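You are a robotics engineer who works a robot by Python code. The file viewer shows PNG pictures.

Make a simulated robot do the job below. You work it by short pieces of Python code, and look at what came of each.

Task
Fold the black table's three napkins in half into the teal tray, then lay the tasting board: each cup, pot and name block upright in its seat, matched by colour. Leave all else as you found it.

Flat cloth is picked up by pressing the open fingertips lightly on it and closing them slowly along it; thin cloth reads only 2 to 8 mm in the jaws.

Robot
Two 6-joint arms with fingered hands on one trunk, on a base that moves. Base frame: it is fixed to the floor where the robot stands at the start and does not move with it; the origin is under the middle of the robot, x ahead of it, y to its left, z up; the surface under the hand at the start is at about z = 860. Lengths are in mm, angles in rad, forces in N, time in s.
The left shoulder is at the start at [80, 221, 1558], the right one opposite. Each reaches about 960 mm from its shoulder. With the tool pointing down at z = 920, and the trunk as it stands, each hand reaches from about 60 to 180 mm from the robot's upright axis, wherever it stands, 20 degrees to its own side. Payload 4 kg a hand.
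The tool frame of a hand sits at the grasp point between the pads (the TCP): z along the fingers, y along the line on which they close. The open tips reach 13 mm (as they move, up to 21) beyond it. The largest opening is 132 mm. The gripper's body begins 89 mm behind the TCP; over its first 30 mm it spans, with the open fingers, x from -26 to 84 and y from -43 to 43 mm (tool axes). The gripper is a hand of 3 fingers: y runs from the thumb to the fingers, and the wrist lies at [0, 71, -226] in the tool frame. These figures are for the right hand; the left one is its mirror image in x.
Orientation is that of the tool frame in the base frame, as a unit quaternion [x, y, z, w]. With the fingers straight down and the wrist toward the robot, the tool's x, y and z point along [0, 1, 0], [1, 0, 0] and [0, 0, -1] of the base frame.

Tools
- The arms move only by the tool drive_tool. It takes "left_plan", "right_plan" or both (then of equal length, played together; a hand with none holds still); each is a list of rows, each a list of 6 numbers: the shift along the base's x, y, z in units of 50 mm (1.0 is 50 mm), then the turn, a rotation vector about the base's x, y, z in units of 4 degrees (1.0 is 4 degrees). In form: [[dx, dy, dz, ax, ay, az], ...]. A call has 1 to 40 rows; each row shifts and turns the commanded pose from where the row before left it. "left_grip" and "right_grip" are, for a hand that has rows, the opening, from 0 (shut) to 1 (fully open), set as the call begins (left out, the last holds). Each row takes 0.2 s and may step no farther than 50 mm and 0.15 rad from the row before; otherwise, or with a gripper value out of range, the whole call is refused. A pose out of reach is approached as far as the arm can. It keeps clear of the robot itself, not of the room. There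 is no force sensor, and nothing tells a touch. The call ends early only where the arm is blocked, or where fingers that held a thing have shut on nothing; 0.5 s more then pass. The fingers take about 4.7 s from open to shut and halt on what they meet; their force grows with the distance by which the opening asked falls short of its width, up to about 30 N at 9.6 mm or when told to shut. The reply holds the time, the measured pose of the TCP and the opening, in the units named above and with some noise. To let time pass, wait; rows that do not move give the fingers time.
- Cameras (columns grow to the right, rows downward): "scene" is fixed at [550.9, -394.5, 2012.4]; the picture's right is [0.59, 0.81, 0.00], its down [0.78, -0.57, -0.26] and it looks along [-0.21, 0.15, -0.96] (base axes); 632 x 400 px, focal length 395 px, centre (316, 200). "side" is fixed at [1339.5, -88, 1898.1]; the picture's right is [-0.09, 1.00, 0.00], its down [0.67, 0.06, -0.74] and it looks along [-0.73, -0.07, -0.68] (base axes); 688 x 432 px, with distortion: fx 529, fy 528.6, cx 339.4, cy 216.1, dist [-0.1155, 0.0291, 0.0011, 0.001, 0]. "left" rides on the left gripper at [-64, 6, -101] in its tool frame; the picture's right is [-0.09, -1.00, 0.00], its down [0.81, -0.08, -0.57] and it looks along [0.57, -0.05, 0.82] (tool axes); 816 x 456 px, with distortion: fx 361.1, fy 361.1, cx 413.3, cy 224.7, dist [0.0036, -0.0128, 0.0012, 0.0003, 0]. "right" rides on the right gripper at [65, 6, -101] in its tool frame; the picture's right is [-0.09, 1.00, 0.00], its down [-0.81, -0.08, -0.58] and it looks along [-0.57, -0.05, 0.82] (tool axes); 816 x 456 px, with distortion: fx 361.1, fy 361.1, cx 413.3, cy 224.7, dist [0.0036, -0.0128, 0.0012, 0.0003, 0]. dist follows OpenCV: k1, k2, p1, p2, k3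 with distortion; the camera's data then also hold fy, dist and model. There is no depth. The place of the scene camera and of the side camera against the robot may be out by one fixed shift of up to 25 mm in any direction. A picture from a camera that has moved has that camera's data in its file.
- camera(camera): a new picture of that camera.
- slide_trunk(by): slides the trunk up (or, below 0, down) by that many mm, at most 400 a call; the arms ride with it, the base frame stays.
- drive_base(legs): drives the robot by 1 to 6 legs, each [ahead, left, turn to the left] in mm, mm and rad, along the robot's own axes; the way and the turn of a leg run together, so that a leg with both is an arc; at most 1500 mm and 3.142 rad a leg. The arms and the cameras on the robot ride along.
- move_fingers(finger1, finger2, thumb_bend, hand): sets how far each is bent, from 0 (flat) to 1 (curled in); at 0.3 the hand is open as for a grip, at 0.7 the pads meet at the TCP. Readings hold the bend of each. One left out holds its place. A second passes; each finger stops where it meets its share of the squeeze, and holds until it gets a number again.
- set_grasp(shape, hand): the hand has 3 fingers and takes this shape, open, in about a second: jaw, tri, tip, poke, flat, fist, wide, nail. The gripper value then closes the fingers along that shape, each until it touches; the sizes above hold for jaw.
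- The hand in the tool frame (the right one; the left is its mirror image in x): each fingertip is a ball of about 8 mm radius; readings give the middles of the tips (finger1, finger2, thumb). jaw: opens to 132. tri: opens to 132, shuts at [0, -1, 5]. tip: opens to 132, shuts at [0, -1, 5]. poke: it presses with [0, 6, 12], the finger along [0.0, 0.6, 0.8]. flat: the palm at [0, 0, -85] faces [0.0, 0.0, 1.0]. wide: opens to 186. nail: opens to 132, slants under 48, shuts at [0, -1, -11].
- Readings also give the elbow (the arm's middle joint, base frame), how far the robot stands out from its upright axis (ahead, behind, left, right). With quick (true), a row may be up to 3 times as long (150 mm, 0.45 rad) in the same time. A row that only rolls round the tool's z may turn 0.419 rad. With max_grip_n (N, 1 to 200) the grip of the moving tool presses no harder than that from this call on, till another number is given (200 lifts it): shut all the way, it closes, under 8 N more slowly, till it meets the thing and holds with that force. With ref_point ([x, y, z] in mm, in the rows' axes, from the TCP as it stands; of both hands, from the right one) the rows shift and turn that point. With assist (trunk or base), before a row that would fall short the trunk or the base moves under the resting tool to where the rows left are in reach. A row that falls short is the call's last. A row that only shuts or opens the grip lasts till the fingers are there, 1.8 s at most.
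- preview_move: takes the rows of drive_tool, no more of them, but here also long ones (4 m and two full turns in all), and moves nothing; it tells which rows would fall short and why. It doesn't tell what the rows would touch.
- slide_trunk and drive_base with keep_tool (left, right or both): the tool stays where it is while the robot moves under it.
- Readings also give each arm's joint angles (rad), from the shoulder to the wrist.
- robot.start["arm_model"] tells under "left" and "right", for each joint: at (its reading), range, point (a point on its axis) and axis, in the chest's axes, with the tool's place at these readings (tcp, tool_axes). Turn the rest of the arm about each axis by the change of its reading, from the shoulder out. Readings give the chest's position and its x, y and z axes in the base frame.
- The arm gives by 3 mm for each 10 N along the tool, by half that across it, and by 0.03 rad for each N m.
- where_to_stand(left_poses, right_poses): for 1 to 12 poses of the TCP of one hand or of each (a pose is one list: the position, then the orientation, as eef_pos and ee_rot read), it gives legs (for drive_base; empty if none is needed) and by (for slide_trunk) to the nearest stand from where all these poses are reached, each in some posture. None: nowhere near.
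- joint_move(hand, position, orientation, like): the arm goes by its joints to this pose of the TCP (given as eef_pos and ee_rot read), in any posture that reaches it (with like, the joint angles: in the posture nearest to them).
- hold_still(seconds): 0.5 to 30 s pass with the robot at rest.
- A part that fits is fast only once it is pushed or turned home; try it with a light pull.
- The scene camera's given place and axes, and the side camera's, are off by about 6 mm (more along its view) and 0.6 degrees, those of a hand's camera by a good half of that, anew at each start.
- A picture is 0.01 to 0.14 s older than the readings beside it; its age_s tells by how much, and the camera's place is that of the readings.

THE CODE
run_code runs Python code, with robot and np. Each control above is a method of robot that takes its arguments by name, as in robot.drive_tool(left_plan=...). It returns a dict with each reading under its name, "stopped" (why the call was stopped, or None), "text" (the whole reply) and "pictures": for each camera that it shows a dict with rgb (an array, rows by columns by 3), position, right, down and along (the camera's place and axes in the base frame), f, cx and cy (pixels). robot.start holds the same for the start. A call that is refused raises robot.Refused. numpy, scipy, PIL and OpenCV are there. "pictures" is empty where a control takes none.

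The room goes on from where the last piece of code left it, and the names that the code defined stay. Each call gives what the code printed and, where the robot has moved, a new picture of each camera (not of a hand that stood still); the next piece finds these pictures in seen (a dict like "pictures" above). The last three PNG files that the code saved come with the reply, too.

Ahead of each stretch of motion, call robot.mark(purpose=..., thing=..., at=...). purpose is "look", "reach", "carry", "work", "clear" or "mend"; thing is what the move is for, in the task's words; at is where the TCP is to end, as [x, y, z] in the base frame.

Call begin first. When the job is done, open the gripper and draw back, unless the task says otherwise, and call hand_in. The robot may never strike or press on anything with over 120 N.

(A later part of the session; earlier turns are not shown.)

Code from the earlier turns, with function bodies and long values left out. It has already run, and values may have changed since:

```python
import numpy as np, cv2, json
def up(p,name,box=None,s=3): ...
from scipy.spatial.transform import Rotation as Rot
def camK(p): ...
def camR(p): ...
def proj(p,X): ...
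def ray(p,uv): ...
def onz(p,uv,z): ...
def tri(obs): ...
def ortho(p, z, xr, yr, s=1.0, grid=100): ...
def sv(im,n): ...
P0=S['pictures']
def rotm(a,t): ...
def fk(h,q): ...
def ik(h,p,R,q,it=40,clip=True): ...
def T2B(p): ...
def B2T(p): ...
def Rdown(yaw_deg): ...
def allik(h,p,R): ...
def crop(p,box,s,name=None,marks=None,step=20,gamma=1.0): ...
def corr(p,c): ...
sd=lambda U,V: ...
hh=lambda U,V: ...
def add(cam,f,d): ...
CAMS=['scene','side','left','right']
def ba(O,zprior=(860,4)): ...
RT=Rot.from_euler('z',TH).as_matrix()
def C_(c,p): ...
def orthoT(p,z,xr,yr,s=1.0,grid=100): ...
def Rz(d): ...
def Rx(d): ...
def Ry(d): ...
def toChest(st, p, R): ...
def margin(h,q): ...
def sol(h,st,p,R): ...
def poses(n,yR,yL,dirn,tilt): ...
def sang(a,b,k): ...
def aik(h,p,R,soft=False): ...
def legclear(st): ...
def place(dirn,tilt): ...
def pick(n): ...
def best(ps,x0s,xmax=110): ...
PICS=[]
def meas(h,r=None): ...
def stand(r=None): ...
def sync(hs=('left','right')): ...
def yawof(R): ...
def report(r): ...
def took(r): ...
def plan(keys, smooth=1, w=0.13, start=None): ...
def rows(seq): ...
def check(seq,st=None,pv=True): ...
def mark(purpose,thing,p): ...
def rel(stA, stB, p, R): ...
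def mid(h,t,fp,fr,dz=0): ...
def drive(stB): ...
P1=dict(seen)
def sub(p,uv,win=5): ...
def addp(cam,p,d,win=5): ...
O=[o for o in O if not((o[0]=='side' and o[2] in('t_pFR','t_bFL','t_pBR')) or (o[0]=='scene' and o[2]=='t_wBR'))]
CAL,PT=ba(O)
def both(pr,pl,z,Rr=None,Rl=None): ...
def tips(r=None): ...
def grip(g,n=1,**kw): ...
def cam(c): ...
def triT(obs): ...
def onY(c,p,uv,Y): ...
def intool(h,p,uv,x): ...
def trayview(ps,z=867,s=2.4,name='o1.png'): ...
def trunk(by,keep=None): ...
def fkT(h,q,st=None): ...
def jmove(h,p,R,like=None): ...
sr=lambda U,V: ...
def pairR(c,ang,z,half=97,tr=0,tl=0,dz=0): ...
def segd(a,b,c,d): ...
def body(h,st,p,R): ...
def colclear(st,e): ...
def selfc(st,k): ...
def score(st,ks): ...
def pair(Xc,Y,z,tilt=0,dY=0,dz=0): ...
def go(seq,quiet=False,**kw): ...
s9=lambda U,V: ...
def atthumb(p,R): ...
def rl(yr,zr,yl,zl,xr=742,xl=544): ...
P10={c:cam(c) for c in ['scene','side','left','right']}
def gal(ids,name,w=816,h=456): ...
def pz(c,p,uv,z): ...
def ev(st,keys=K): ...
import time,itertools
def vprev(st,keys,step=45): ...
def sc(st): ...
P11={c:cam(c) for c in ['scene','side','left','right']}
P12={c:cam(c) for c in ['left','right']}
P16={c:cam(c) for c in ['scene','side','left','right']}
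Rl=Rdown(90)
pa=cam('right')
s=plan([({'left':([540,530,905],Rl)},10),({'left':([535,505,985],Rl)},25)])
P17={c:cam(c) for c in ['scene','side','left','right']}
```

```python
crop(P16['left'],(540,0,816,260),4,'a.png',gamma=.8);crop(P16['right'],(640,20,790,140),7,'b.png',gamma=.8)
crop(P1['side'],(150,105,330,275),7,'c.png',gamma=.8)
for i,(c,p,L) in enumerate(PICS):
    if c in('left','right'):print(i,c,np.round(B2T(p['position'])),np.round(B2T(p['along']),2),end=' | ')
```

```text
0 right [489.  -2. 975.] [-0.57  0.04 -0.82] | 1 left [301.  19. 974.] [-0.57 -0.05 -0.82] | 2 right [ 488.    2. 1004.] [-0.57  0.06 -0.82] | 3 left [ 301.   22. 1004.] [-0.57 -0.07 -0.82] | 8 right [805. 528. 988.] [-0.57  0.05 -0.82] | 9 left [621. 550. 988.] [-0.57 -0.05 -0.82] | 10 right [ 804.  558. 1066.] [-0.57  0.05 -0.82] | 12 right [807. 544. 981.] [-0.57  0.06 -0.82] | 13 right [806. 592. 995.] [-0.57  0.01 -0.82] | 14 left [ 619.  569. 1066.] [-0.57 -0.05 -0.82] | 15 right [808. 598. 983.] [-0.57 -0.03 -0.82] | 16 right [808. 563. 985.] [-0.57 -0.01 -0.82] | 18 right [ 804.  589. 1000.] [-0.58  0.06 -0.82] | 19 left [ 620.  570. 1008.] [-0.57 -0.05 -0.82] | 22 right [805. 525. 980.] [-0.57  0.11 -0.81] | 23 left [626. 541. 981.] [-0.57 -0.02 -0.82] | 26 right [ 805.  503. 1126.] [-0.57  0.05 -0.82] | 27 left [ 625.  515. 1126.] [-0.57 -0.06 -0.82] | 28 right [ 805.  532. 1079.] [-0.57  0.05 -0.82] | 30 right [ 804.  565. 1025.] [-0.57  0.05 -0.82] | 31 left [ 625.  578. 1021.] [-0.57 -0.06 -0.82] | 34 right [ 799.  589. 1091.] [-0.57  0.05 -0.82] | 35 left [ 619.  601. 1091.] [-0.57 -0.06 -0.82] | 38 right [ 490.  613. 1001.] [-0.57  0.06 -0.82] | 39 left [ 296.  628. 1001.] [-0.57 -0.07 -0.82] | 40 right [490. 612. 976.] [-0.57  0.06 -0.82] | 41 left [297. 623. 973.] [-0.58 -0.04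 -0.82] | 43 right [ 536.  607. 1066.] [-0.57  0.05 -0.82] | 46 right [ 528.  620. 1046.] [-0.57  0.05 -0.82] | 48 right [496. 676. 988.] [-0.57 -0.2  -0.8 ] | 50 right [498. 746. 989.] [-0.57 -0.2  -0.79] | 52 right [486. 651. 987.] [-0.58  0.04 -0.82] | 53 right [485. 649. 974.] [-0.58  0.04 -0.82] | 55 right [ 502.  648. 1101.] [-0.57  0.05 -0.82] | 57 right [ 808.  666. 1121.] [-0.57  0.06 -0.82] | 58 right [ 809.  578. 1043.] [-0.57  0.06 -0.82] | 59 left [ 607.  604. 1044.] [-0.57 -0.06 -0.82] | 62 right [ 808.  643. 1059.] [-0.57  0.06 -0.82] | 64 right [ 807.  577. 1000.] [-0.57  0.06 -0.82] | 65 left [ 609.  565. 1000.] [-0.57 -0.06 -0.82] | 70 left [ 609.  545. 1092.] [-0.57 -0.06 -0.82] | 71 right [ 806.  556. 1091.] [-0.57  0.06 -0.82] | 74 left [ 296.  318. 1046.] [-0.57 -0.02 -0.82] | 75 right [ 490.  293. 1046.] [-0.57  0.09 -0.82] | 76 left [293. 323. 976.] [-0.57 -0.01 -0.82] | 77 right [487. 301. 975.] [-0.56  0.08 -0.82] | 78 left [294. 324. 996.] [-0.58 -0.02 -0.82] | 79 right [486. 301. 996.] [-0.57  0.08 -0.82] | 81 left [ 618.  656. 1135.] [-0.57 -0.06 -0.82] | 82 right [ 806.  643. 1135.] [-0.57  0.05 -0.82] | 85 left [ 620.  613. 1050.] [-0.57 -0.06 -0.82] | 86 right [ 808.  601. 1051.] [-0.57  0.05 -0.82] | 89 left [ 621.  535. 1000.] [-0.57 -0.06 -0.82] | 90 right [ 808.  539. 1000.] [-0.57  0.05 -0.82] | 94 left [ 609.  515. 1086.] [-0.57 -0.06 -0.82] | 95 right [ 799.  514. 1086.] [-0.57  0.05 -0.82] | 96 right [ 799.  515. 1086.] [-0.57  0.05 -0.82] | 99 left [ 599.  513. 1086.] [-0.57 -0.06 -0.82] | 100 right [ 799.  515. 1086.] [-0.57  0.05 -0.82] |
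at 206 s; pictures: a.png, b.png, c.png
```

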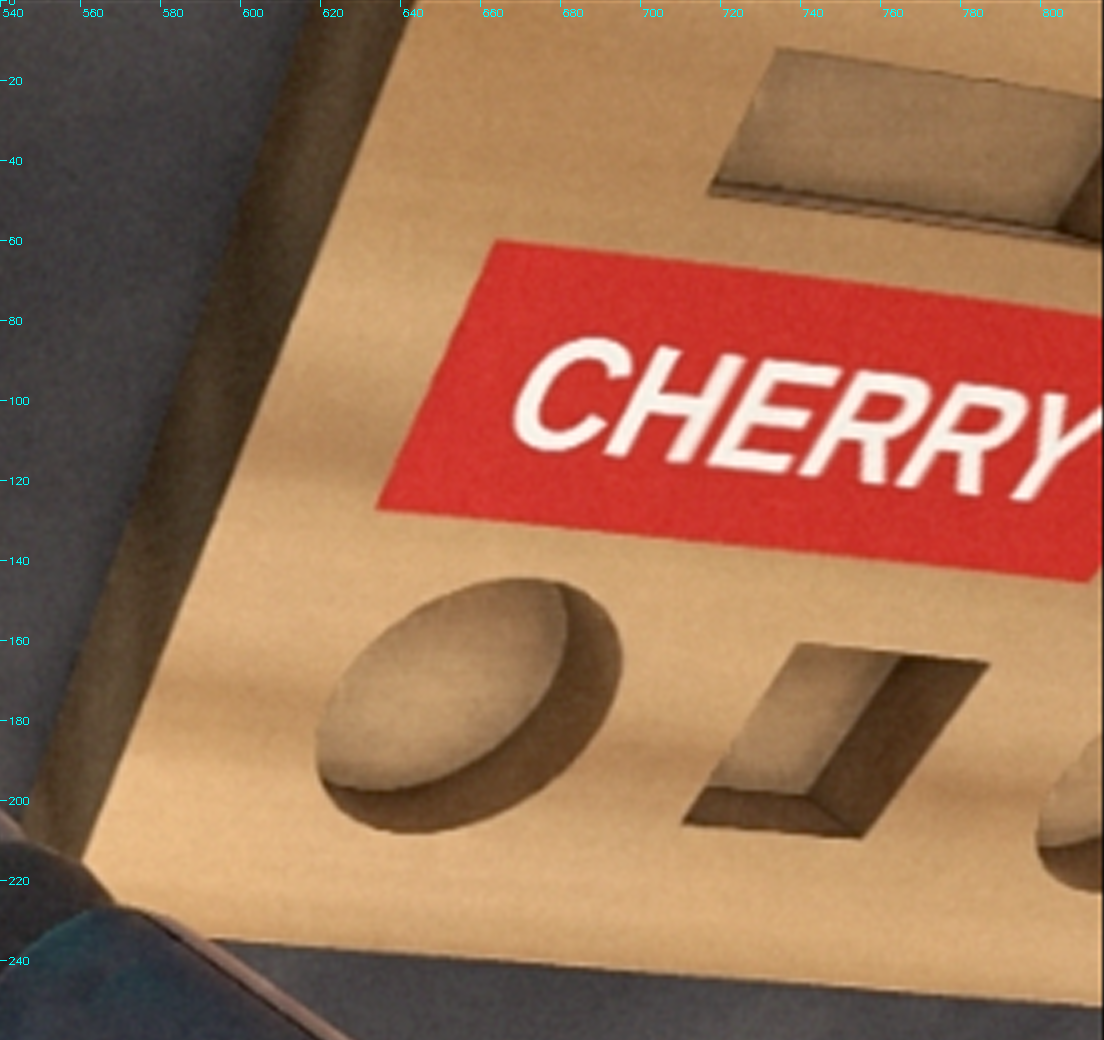

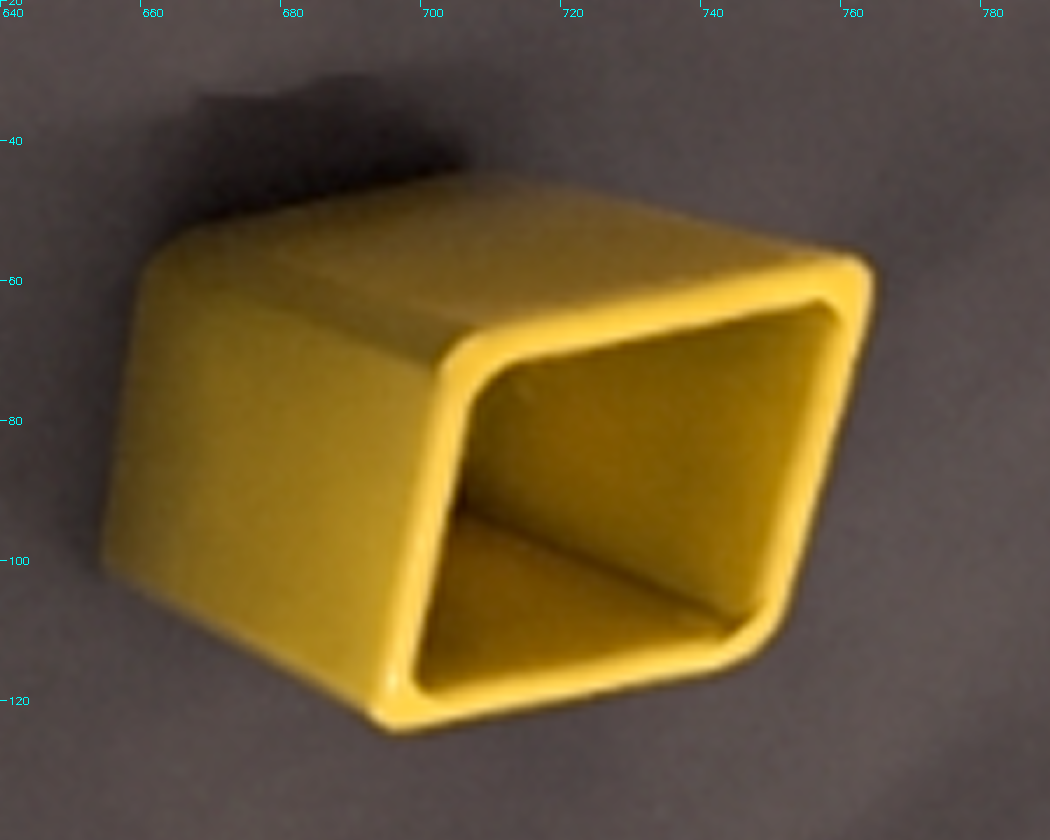

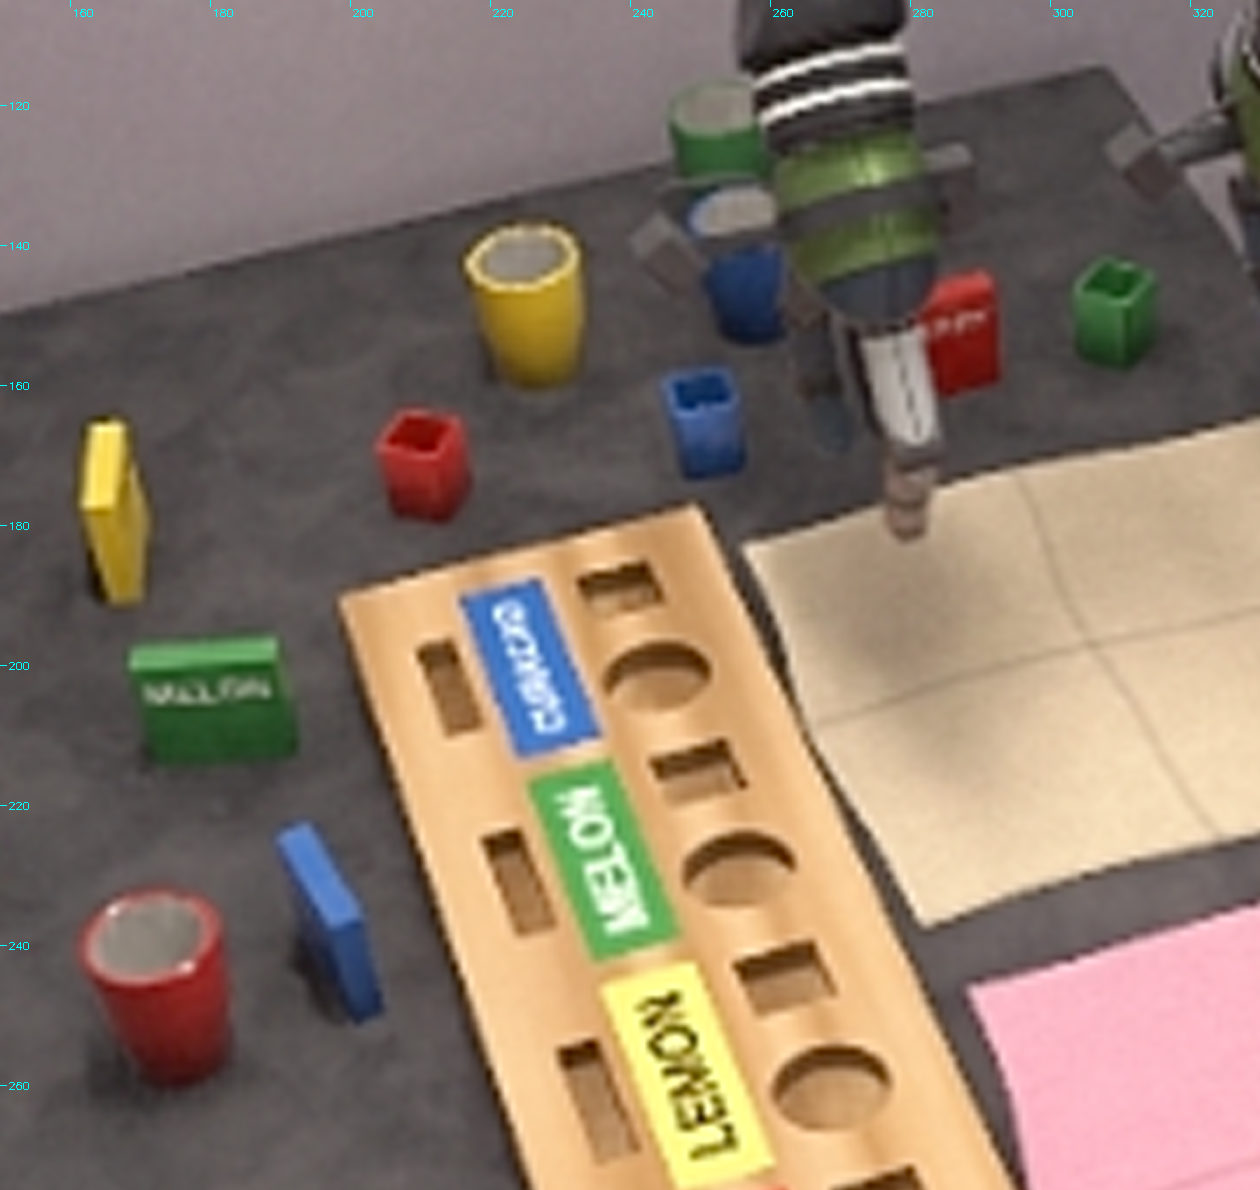

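```python
from scipy.ndimage import map_coordinates,gaussian_filter
from scipy.optimize import least_squares
def TC(c,p,cal=None):
    q=corr(p,CAL[c] if cal is None else cal);q['position']=RT.T@q['position']
    for k in('right','down','along'):q[k]=RT.T@q[k]
    return q
_IM={}
def fim(p):
    k=id(p['rgb'])
    if k not in _IM:_IM[k]=(gaussian_filter(np.asarray(p['rgb'],np.float32),(.6,.6,0)),p['rgb'])
    return _IM[k][0]
def samp(im,uv): return np.stack([map_coordinates(im[...,k],[uv[...,1],uv[...,0]],order=1,mode='nearest') for k in range(3)],-1)
def esearch(p,uv,n,L,prior=.35):
    im=fim(p);t=np.arange(-L-1,L+1.01,.5);tg=np.stack([-n[:,1],n[:,0]],1)
    S=sum(samp(im,uv[:,None]+n[:,None]*t[None,:,None]+tg[:,None]*k) for k in(-1,0,1))/3
    g=np.linalg.norm(S[:,2:]-S[:,:-2],axis=2);t=t[1:-1]
    sc=g*(1-prior*(t/L)**2);i=np.clip(sc[:,1:-1].argmax(1)+1,1,len(t)-2);r=np.arange(len(i))
    a,b,c=g[r,i-1],g[r,i],g[r,i+1];d=np.clip(.5*(a-c)/np.minimum(a-2*b+c,-1e-6),-1,1)
    return t[i]+.5*d,b
def rectp(cx,cy,wx,wy,n=(8,8),m=.12):
    # points, outward normals
    P=[];N=[]
    for s in(1,-1):
        for t in np.linspace(-1+2*m,1-2*m,n[1]):P.append([cx+s*wx/2,cy+t*wy/2]);N.append([s,0])
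        for t in np.linspace(-1+2*m,1-2*m,n[0]):P.append([cx+t*wx/2,cy+s*wy/2]);N.append([0,s])
    return np.array(P),np.array(N,float)
BN=['x','y','th','z','LX','LY','pitch','lx','ly','lwx','lwy','cx','cy','cr','px','py','ps','sx','sy','swx','swy','dc','dp','ds']
BP=dict(zip(BN,[549.5,142,0,885,159,529,126.5,14.5,-2,36,111,-34.5,23,22,-34.5,-38,33,48.5,-2,17,64,12,12,12]))
def boardpts(b):
    P=[];N=[];Z=[];Kd=[]
    def add(p,n,z,k):P.append(p);N.append(n);Z.append(np.full(len(p),z));Kd.extend([k]*len(p))
    p,n=rectp(0,0,b['LX'],b['LY'],(10,30),.03);add(p,-n,0,'o')
    a=np.linspace(0,2*np.pi,24,endpoint=False);u=np.c_[np.cos(a),np.sin(a)]
    for i in range(4):
        y=(1.5-i)*b['pitch']
        add(*rectp(b['lx'],y+b['ly'],b['lwx'],b['lwy'],(5,10)),0,'l%d'%i)
        for f,dd in((0,0),(1,1)):
            add(np.array([b['cx'],y+b['cy']])+b['cr']*u,u,-b['dc']*dd,'cC'[f]+str(i))
            add(*rectp(b['px'],y+b['py'],b['ps'],b['ps'],(6,6)),-b['dp']*dd,'pP'[f]+str(i))
            add(*rectp(b['sx'],y+b['sy'],b['swx'],b['swy'],(4,9),.15),-b['ds']*dd,'sS'[f]+str(i))
    R=Rz(b['th']);P=np.c_[np.vstack(P),np.concatenate(Z)]@R.T+[b['x'],b['y'],b['z']];N=np.c_[np.vstack(N),np.zeros(len(P))]@R.T
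    return P,N,np.array(Kd)
def seat(kind,i,b=None):
    b=b or BP;return Rz(b['th'])@[b[kind+'x'],(1.5-i)*b['pitch']+b[kind+'y'],0]+[b['x'],b['y'],b['z']]
def wood(c): return (c[...,0]>85)&(c[...,0]>c[...,1]*1.08)&(c[...,1]>c[...,2]*1.08)&(c[...,0]<c[...,1]*1.6)&(c[...,1]<c[...,2]*1.75)
def imnormal(q,P,N,T=None):
    uv=proj(q,P);T=np.cross(N,[0,0,1.]) if T is None else T
    t=proj(q,P+.3*T)-uv;n=np.stack([-t[:,1],t[:,0]],1);n/=np.linalg.norm(n,axis=1,keepdims=True)+1e-12
    n*=np.sign(np.sum(n*(proj(q,P+.3*N)-uv),1)+1e-12)[:,None];return uv,n
def boardobs(q,b,L,floor=True,skip=()):
    P,N,Kd=boardpts(b);uv,n=imnormal(q,P,N);H,W=q['rgb'].shape[:2]
    ok=(uv[:,0]>L+3)&(uv[:,0]<W-L-4)&(uv[:,1]>L+3)&(uv[:,1]<H-L-4)&~np.isin(Kd,list(skip))
    fl=np.array([k[0] in 'CPS' for k in Kd])
    if floor:
        d=q['position']-P;top=P+d*((b['z']-P[:,2])/d[:,2])[:,None]
        for j in np.where(fl&ok)[0]:
            k=Kd[j][0].lower();r=Rz(-b['th'])@(top[j]-seat(k,int(Kd[j][1]),b))
            ins={'c':b['cr']-np.hypot(*r[:2]),'p':b['ps']/2-np.abs(r[:2]).max(),'s':min(b['swx']/2-abs(r[0]),b['swy']/2-abs(r[1]))}[k]
            ok[j]=ins>2.5 and np.linalg.norm(proj(q,[P[j,0],P[j,1],b['z']])[0]-uv[j])>2*L
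    else: ok&=~fl
    i=np.where(ok)[0]
    if not len(i):return i,np.zeros((0,2)),np.zeros((0,2))
    t,g=esearch(q,uv[i],n[i],L);e=uv[i]+n[i]*t[:,None];im=fim(q)
    sg=np.where(fl[i],-1,1)[:,None];w1=wood(samp(im,e+n[i]*3*sg));c2=samp(im,e-n[i]*3*sg)
    lab=np.array([k[0] in 'lo' for k in Kd[i]])
    good=(g>7)&w1&(lab|(c2[:,0]>c2[:,2]*1.35))&(np.abs(t)<L-.3)
    return i[good],e[good],n[i][good]
def overlay(q,P,e=None,box=None,s=2,name=None,gamma=.8):
    H,W=q['rgb'].shape[:2];box=box or (0,0,W,H);im=crop(q,box,s,gamma=gamma)
    for pts,col in((proj(q,P),(0,255,0)),(e,(255,0,255))):
        if pts is None:continue
        for u,v in pts:
            if abs(u)<3000 and abs(v)<3000:cv2.circle(im,(int(round((u-box[0])*s*8)),int(round((v-box[1])*s*8))),9,col,-1,cv2.LINE_AA,3)
    if name:sv(im,name)
    return im
q=TC('left',P16['left']);i,e,n=boardobs(q,BP,6);overlay(q,boardpts(BP)[0],e,(540,0,816,260),4,'a.png')
q=TC('scene',P11['scene']);i,e,n=boardobs(q,BP,3,False);overlay(q,boardpts(BP)[0],e,(160,185,380,340),5,'b.png');
```

```text
at 206 s; pictures: a.png, b.png
```

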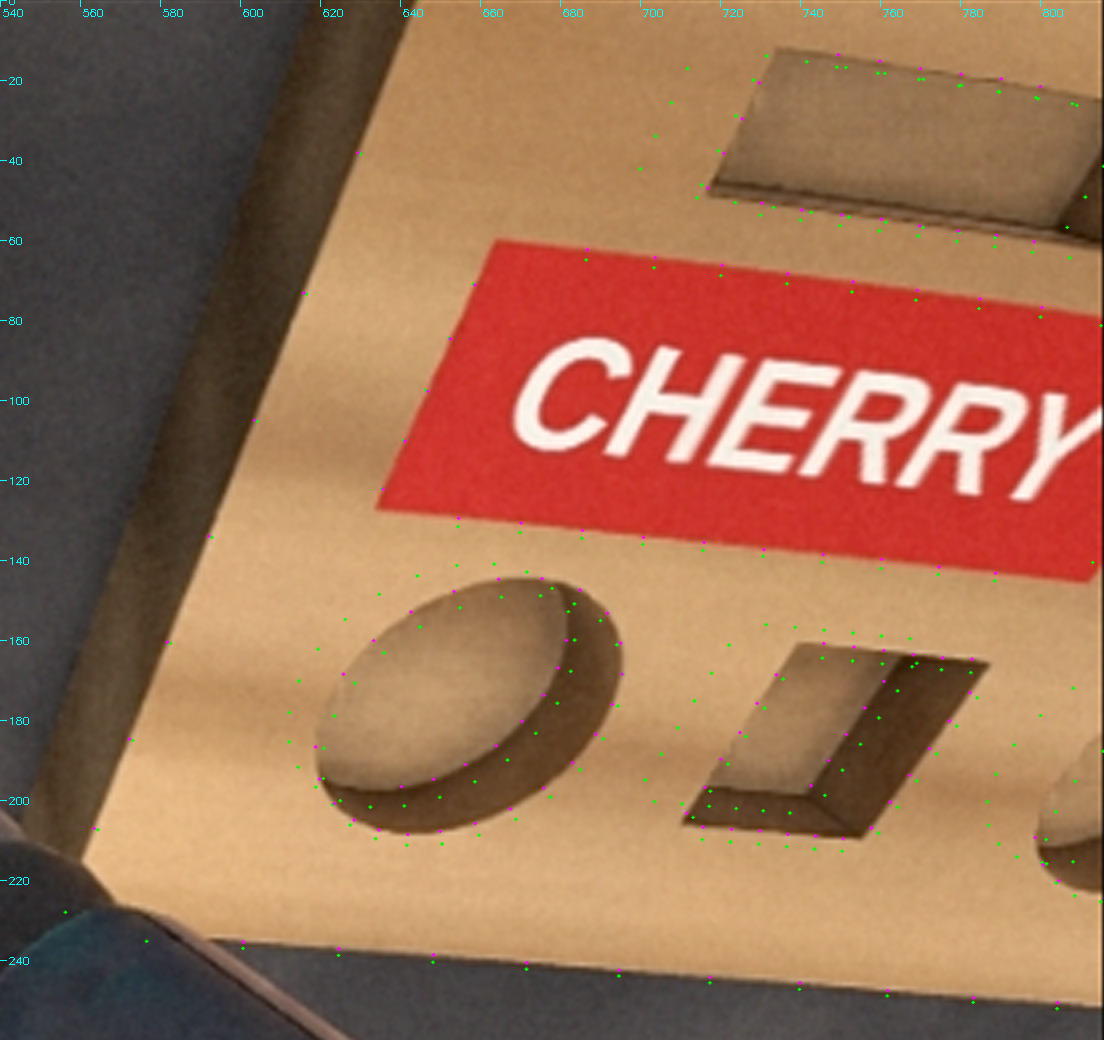

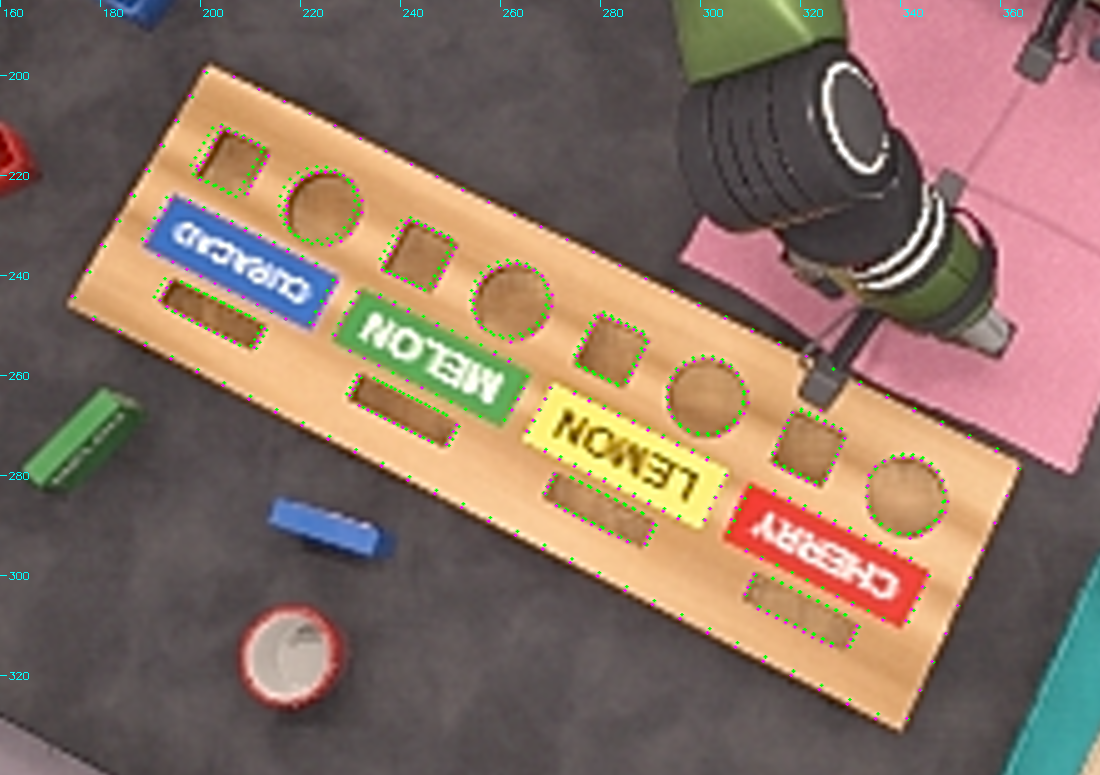

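```python
from scipy.sparse import lil_matrix
def jointfit(views,Ls=(5,3,2),useO=True,verbose=True):
    global CAL,BP
    Ot=[o for o in O if o[2][0]=='t'] if useO else []
    names=sorted({o[2] for o in Ot});pt0=[]
    for n in names:
        o=[o for o in Ot if o[2]==n][0];pt0+=list(pz(o[0],o[1],o[3],860.5)[:2])
    nb=len(BN);nv=len(views)
    x=np.r_[np.concatenate([CAL[c] for c in CAMS]),[BP[k] for k in BN],np.zeros(6*nv),pt0]
    def un(x): return {c:x[6*i:6*i+6] for i,c in enumerate(CAMS)},dict(zip(BN,x[24:24+nb])),x[24+nb:24+nb+6*nv].reshape(-1,6),x[24+nb+6*nv:].reshape(-1,2)
    b0=np.array([BP[k] for k in BN])
    for L in Ls:
        C,b,D,Pt=un(x)
        obs=[boardobs(TC(c,p,C[c]+D[j]),b,L if c in('left','right') else min(L,2.5),c in('left','right')) for j,(c,p) in enumerate(views)]
        def f(x):
            C,b,D,Pt=un(x);P=boardpts(b)[0];r=[]
            for j,(c,p) in enumerate(views):
                i,e,n=obs[j]
                if len(i):
                    d=np.sum((proj(TC(c,p,C[c]+D[j]),P[i])-e)*n,1)/.35
                    r.append(np.sign(d)*np.sqrt(np.log1p(d*d))*min(1,(60/len(i))**.5))
                r.append(D[j]/(np.array([.5,.5,.5,.0015,.0015,.0015]) if c in('left','right') else np.array([.1,.1,.1,1e-4,1e-4,1e-4])))
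            for c,p,n,uv in Ot:r.append((proj(TC(c,p,C[c]),np.r_[Pt[names.index(n)],860.5])[0]-uv)/1.0)
            for c in CAMS:r.append(C[c]/(np.array([14,14,16,.01,.01,.01]) if c in CAMS[:2] else np.array([2.5,2.5,3.5,.005,.005,.005])))
            r.append((x[24:24+nb]-b0)/10);return np.concatenate(r)
        sc=np.r_[np.tile([1,1,1,.003,.003,.003],4),np.ones(nb),np.tile([1,1,1,.003,.003,.003],nv),np.ones(len(pt0))]
        s=least_squares(lambda y:f(y*sc),x/sc,max_nfev=6,diff_step=None,method='trf');x=s.x*sc
        if verbose:print(L,'cost',round(s.cost,1),'n',sum(len(o[0]) for o in obs))
    C,b,D,Pt=un(x);cov=np.linalg.inv(s.jac.T@s.jac);sd=np.sqrt(np.diag(cov))*sc
    if verbose:
        for i,c in enumerate(CAMS):print(c,np.round(C[c][:3],2),np.round(C[c][3:]*1000,1),'sd',np.round(sd[6*i:6*i+3],2),np.round(sd[6*i+3:6*i+6]*1000,1))
        print({k:(round(float(v),2),round(float(d),2)) for (k,v),d in zip(b.items(),sd[24:])})
        print('view shifts rms',np.sqrt((D**2).mean(0)).round(4).tolist())
    return C,b,D
cand=[]
for j,(c,p,L) in enumerate(PICS):
    if c in('left','right'):
        n=len(boardobs(TC(c,p),BP,5)[0])
        if n>=25:cand.append((j,c,n))
print(cand)
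```

```text
[(10, 'right', 64), (14, 'left', 50), (26, 'right', 126), (27, 'left', 171), (28, 'right', 109), (30, 'right', 49), (34, 'right', 79), (35, 'left', 53), (57, 'right', 65), (58, 'right', 67), (62, 'right', 38), (70, 'left', 98), (71, 'right', 75), (81, 'left', 46), (82, 'right', 114), (86, 'right', 58), (89, 'left', 30), (90, 'right', 29), (94, 'left', 118), (95, 'right', 60), (96, 'right', 61), (99, 'left', 106), (100, 'right', 62)]
at 206 s; pictures: none, as the robot has not moved
```

```python
BP.update(dp=18,cx=-33.5,px=-33.5,lx=15.5,sx=49.5,py=-39)
VIEWS=[(PICS[j][0],PICS[j][1]) for j in (10,14,26,27,28,34,57,58,70,82,86,94,95,99)]+[('scene',P11['scene']),('side',P11['side']),('scene',P0['scene']),('side',P1['side'])]
t0=time.time();C,b,D=jointfit(VIEWS);print(time.time()-t0)
q=TC('left',P16['left'],C['left']+D[11]);i,e,n=boardobs(q,b,3);overlay(q,boardpts(b)[0],e,(540,0,816,260),4,'a.png');
```

```text
5 cost 329.4 n 2976
3 cost 134.3 n 2985
2 cost 126.9 n 3004
scene [ 8.68  7.5  -5.59] [-2.3 -6.9 -2.3] sd [4.86 7.12 2.04] [6.  4.  1.9]
side [ 4.78 14.01 -0.62] [-0.6  2.7  1.8] sd [3.72 3.69 2.8 ] [2.6 2.6 2.6]
left [-0.25 -0.84  2.75] [ 4.   5.8 -2.2] sd [0.67 0.62 0.71] [1.4 1.4 1.4]
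right [-0.94  2.56  0.02] [-1.6 -0.3  0.4] sd [0.64 0.46 0.56] [1.  1.2 1.2]
{'x': (551.02, 0.85), 'y': (141.09, 0.99), 'th': (-0.07, 0.08), 'z': (884.46, 0.74), 'LX': (160.18, 0.31), 'LY': (530.11, 1.13), 'pitch': (125.01, 0.24), 'lx': (13.59, 0.07), 'ly': (-0.41, 0.32), 'lwx': (35.91, 0.09), 'lwy': (111.78, 0.23), 'cx': (-34.17, 0.08), 'cy': (27.14, 0.32), 'cr': (22.23, 0.05), 'px': (-34.18, 0.09), 'py': (-33.88, 0.33), 'ps': (32.56, 0.09), 'sx': (47.88, 0.11), 'sy': (0.18, 0.32), 'swx': (16.74, 0.08), 'swy': (62.62, 0.17), 'dc': (13.71, 0.06), 'dp': (13.66, 0.09), 'ds': (2.95, 0.31)}
view shifts rms [0.0466, 0.0573, 0.0547, 0.0002, 0.0002, 0.0002]
16.52726936340332
at 206 s; pictures: a.png
```

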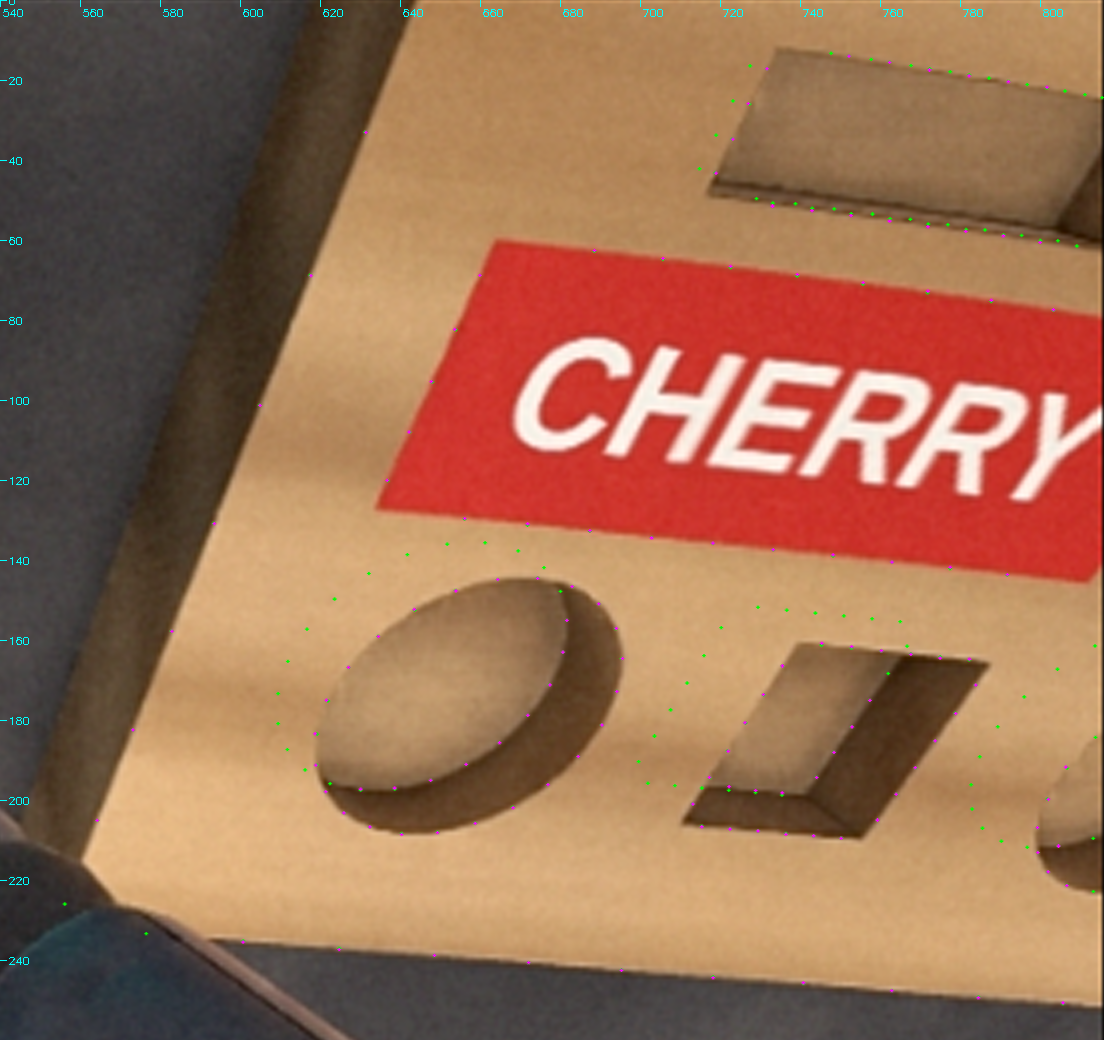

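```python
b['ds']=13.7;BP=dict(b);CAL={c:C[c].copy() for c in CAMS}
def rring(wx,wy,r,ns=(6,6),nc=4):
    P=[];N=[]
    for k in range(4):
        R=Rz(90*k)[:2,:2];a,bb=((wx,wy),(wy,wx))[k%2]
        for t in np.linspace(-1,1,ns[k%2]):P.append(R@[a/2,t*(bb/2-r)]);N.append(R@[1,0])
        for an in np.linspace(0,np.pi/2,nc+2)[1:-1]:u=np.array([np.cos(an),np.sin(an)]);P.append(R@(np.array([a/2-r,bb/2-r])+r*u));N.append(R@u)
    return np.array(P),np.array(N)
DIM={'pot':dict(w=30.,h=45.,r=3.,t=2.5),'block':dict(w=14.,l=60.,h=50.,r=1.),'cup':dict(r0=20.,r1=26.,h=65.,t=2.5)}
def pmodel(kind,d):
    # bottom ring, top ring, inner top ring, side normals (object axes; block: x across its thickness)
    if kind=='cup':
        a=np.linspace(0,2*np.pi,72,endpoint=False);u=np.c_[np.cos(a),np.sin(a)];B,T,I,N=d['r0']*u,d['r1']*u,(d['r1']-d['t'])*u,u;nz=-(d['r1']-d['r0'])/d['h']
    elif kind=='pot':
        B,N=rring(d['w'],d['w'],d['r'],(8,8));T=B;I=rring(d['w']-2*d['t'],d['w']-2*d['t'],max(d['r']-1,.5),(8,8))[0];nz=0
    else:
        B,N=rring(d['w'],d['l'],d['r'],(16,5),3);T=B;I=None;nz=0
    z=lambda A,h:np.c_[A,np.full(len(A),h)]
    return z(B,0),z(T,d['h']),None if I is None else z(I,d['h']),z(N,nz)
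def psel(kind,d,pos,R,campos):
    B,T,I,N=pmodel(kind,d);c=R.T@(campos-pos);v=np.sum(N*(c-B),1);vis=v>0;n=len(B);S=[]
    for k in range(n):
        if vis[k]:S.append((k,0.,0,'b'))
        S.append((k,1.,0,'f' if vis[k] else 't'))
        if I is not None and k%(2 if kind=='cup' else 1)==0:S.append((k,1.,1,'i'))
        if vis[k]!=vis[(k+1)%n]:
            kk=k if abs(v[k])<abs(v[(k+1)%n]) else (k+1)%n
            S+=[(kk,t,0,'s') for t in np.linspace(.1,.9,12)]
    return np.array([s[0] for s in S]),np.array([s[1] for s in S]),np.array([s[2] for s in S]),np.array([s[3] for s in S])
def ppts(kind,d,pos,R,sel):
    B,T,I,N=pmodel(kind,d);k,t,inn,ty=sel;P=B[k]+(T[k]-B[k])*t[:,None];Nn=N[k].copy();Tg=np.cross(Nn,[0,0,1.])
    if I is not None:P[inn==1]=I[k[inn==1]];Nn[inn==1]*=-1
    s=ty=='s';Tg[s]=(T[k]-B[k])[s]/d['h']
    Nn[ty=='f']*=1;Nn[(ty=='t')|(ty=='f')|(ty=='i')|(ty=='b'),2]=0
    return P@R.T+pos,Nn@R.T,Tg@R.T
def iscol(c,col):
    r,g,bl=c[...,0]+3,c[...,1]+3,c[...,2]+3
    return {'red':(r>g*2.0)&(r>bl*1.7),'green':(g>r*1.15)&(g>bl*1.2),'blue':(bl>r*1.6)&(bl>g*1.25)&(bl>48),'yellow':(r>bl*2.1)&(g>bl*1.75)&(g>r*.66)}[col]
def pobs(q,kind,col,d,pos,R,L,types='btsif'):
    sel=psel(kind,d,pos,R,q['position']);P,N,Tg=ppts(kind,d,pos,R,sel);uv,n=imnormal(q,P,N,Tg);H,W=q['rgb'].shape[:2];ty=sel[3]
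    ok=(uv[:,0]>L+3)&(uv[:,0]<W-L-4)&(uv[:,1]>L+3)&(uv[:,1]<H-L-4)&np.isin(ty,list(types));i=np.where(ok)[0]
    if not len(i):return tuple(s[i] for s in sel),np.zeros((0,2)),np.zeros((0,2))
    t,g=esearch(q,uv[i],n[i],L);e=uv[i]+n[i]*t[:,None];im=fim(q)
    ci=iscol(samp(im,e-n[i]*1.6),col);co=iscol(samp(im,e+n[i]*2.5),col)
    good=ci&(g>5)&(np.abs(t)<L-.2)&(~co|np.isin(ty[i],['i','f']));i=i[good]
    return tuple(s[i] for s in sel),e[good],n[good if False else i]
def pfit(qs,kind,col,pos,yaw,free=(),Ls=(5,3,2),d=None,types='btsif',R0=None,dof='xyw',pri=None,verbose=True):
    d=dict(d or DIM[kind]);pos=np.array(pos,float);R0=Rz(yaw) if R0 is None else R0
    if kind=='cup':dof=dof.replace('w','')
    ix=['xyzuvw'.index(k) for k in dof];x=np.r_[np.zeros(len(ix)),[d[k] for k in free]];x00=x.copy()
    def un(x):
        v=np.zeros(6);v[ix]=x[:len(ix)];return pos+v[:3],Rot.from_rotvec(np.radians(v[3:])).as_matrix()@R0,{**d,**dict(zip(free,x[len(ix):]))}
    pr=np.r_[[(pri or {}).get(k,20) for k in dof],np.full(len(free),5.)]
    for L in Ls:
        p_,R_,d_=un(x);ob=[pobs(q,kind,col,d_,p_,R_,L if q['f']<370 else min(L,2.5),types if q['f']<370 else types.replace('i','').replace('f','')) for q in qs]
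        def f(x):
            p_,R_,d_=un(x);r=[(x-x00)/pr]
            for q,(sel,e,n) in zip(qs,ob):
                if len(e):dd=np.sum((proj(q,ppts(kind,d_,p_,R_,sel)[0])-e)*n,1)/max(.4,L/5);r.append(np.sign(dd)*np.sqrt(np.log1p(dd*dd))*np.where(sel[3]=='f',.5,1))
            return np.concatenate(r)
        s=least_squares(f,x+1e-3,diff_step=None,x_scale=1.);x=s.x
    p_,R_,d_=un(x);sd=np.sqrt(np.diag(np.linalg.inv(s.jac.T@s.jac)))
    if verbose:print(col,kind,np.round(p_,1),'yaw %.1f'%np.degrees(np.arctan2(R_[1,0],R_[0,0])),'up',np.round(np.degrees(R_[:2,2]),1),{k:round(float(d_[k]),2) for k in free},'n',[len(o[1]) for o in ob],'cost/n %.2f'%(2*s.cost/max(1,sum(len(o[1]) for o in ob))),'sd',np.round(sd,2))
    return dict(pos=p_,R=R_,d=d_,ob=ob,kind=kind,col=col,yaw=float(np.degrees(np.arctan2(R_[1,0],R_[0,0]))))
def pshow(q,F,j=0,name=None,size=700,gamma=.75,extra=None):
    sel=psel(F['kind'],F['d'],F['pos'],F['R'],q['position']);P=ppts(F['kind'],F['d'],F['pos'],F['R'],sel)[0];uv=proj(q,P);c=(uv.min(0)+uv.max(0))/2;h=int((uv.max(0)-uv.min(0)).max()*.62+6)
    im=overlay(q,P if extra is None else np.vstack([P,extra]),F['ob'][j][1] if j is not None else None,(int(c[0])-h,int(c[1])-h,int(c[0])+h,int(c[1])+h),size/(2*h),gamma=gamma);im=cv2.resize(im,(size,size))
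    if name:sv(im,name)
    return im
ZT=859.5
qs=[TC(PICS[j][0],PICS[j][1]) for j in (95,26,82,28)]+[TC('scene',P11['scene']),TC('side',P11['side'])]
F=pfit(qs,'pot','yellow',[736,359,ZT],6,free=('w','h','r','t'),Ls=(6,4,3,2))
sv(np.vstack([np.hstack([pshow(qs[j],F,j,size=500) for j in js]) for js in((0,1,2),(3,4,5))]),'a.png')
```

```text
yellow pot [732.9 358.1 859.5] yaw 7.7 up [0. 0.] {'w': 29.44, 'h': 38.27, 'r': 3.54, 't': 2.42} n [137, 136, 20, 137, 68, 69] cost/n 0.45 sd [0.03 0.05 0.15 0.06 0.08 0.11 0.03]
at 206 s; pictures: a.png
```

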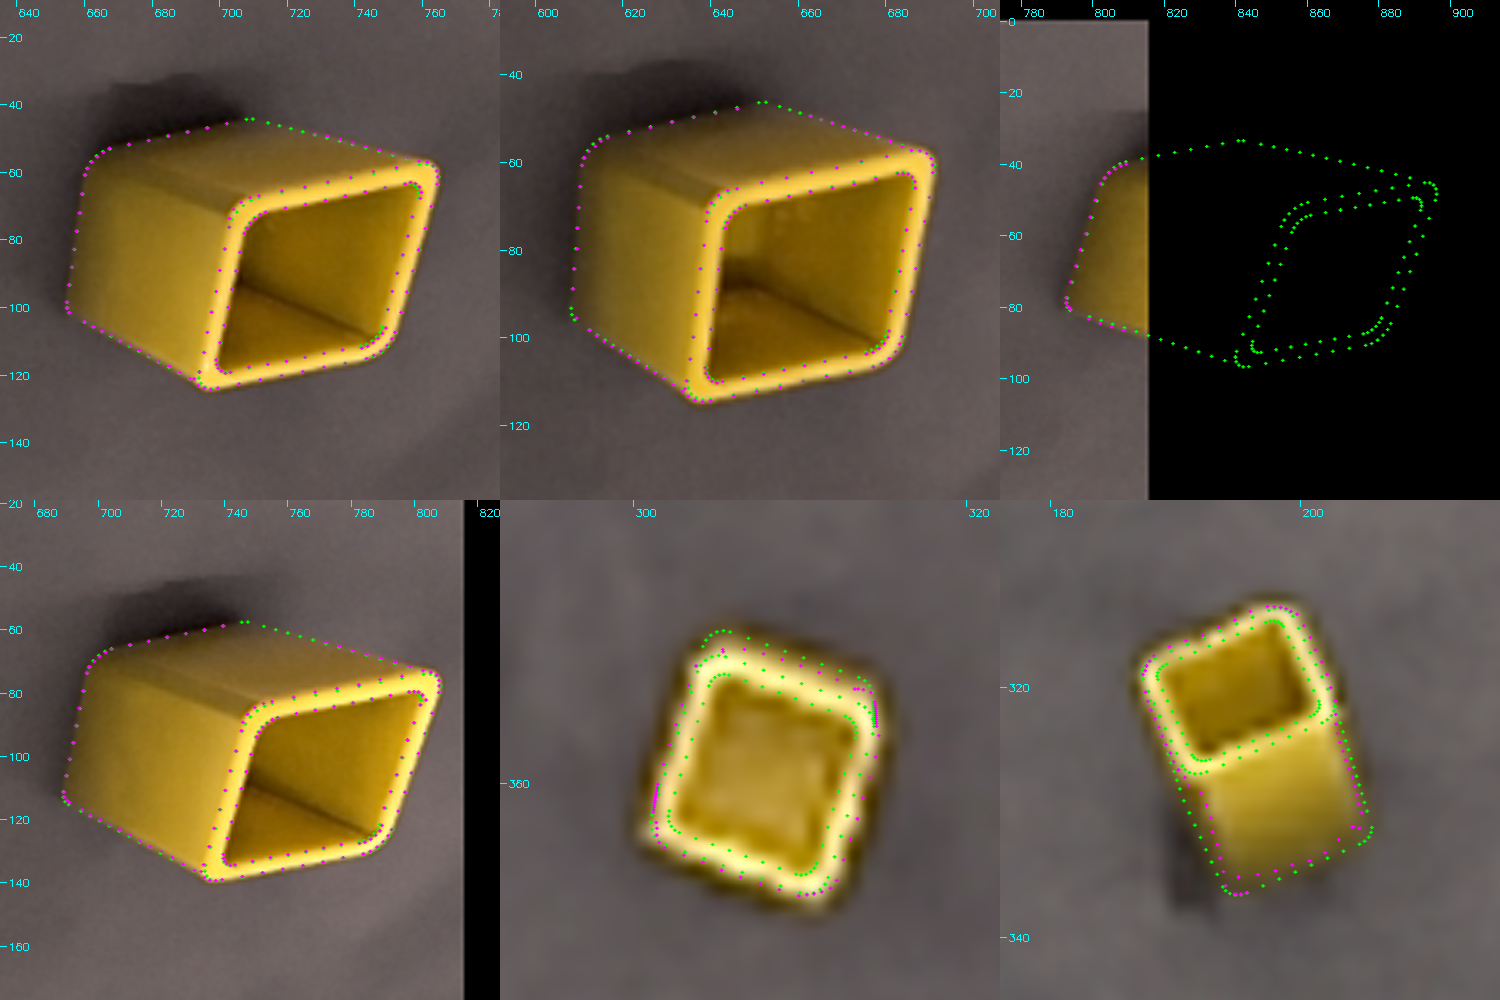

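```python
DIM['pot']=dict(F['d']);PC={('yellow','pot'):F}
init={('red','cup'):(742,90,0),('blue','block'):(673,70,10),('green','block'):(692,-80,75),('yellow','block'):(713,-220,0),('red','pot'):(575,-212,20),('yellow','cup'):(507,-290,0),('blue','pot'):(447,-190,0),('blue','cup'):(398,-285,0),('green','cup'):(383,-380,0),('red','block'):(332,-200,90),('green','pot'):(245,-198,30)}
qs=[TC('scene',P12s:=P16['scene']),TC('side',P12['side'] if 'side' in P12 else P11['side']),TC('side',P0['side'])]
sv(np.hstack([orthoT(C_('scene',P16['scene']),z,(200,800),(-440,150),1.5,50) for z in(898,)]),'b.png')
sd_=[(j,PICS[j][2].get('time')) for j in range(len(PICS)) if PICS[j][0]=='side'];print(sd_)
crop(P10['side'],(150,105,330,275),6,'c.png',gamma=.8)
```

```text
[(4, 42.1), (6, 49.9), (11, 60.7), (17, 75.9), (20, 78.6), (24, 85.9), (29, 89.2), (32, 93.1), (36, 97.4), (42, 116.1), (45, 118.4), (49, 122.6), (51, 126.1), (54, 144.5), (56, 149.2), (60, 152.8), (63, 155.8), (66, 159.1), (69, 164.2), (73, 169.9), (80, 187.3), (84, 191.0), (88, 194.9), (93, 199.5), (98, 205.4)]
at 206 s; pictures: b.png, c.png
```

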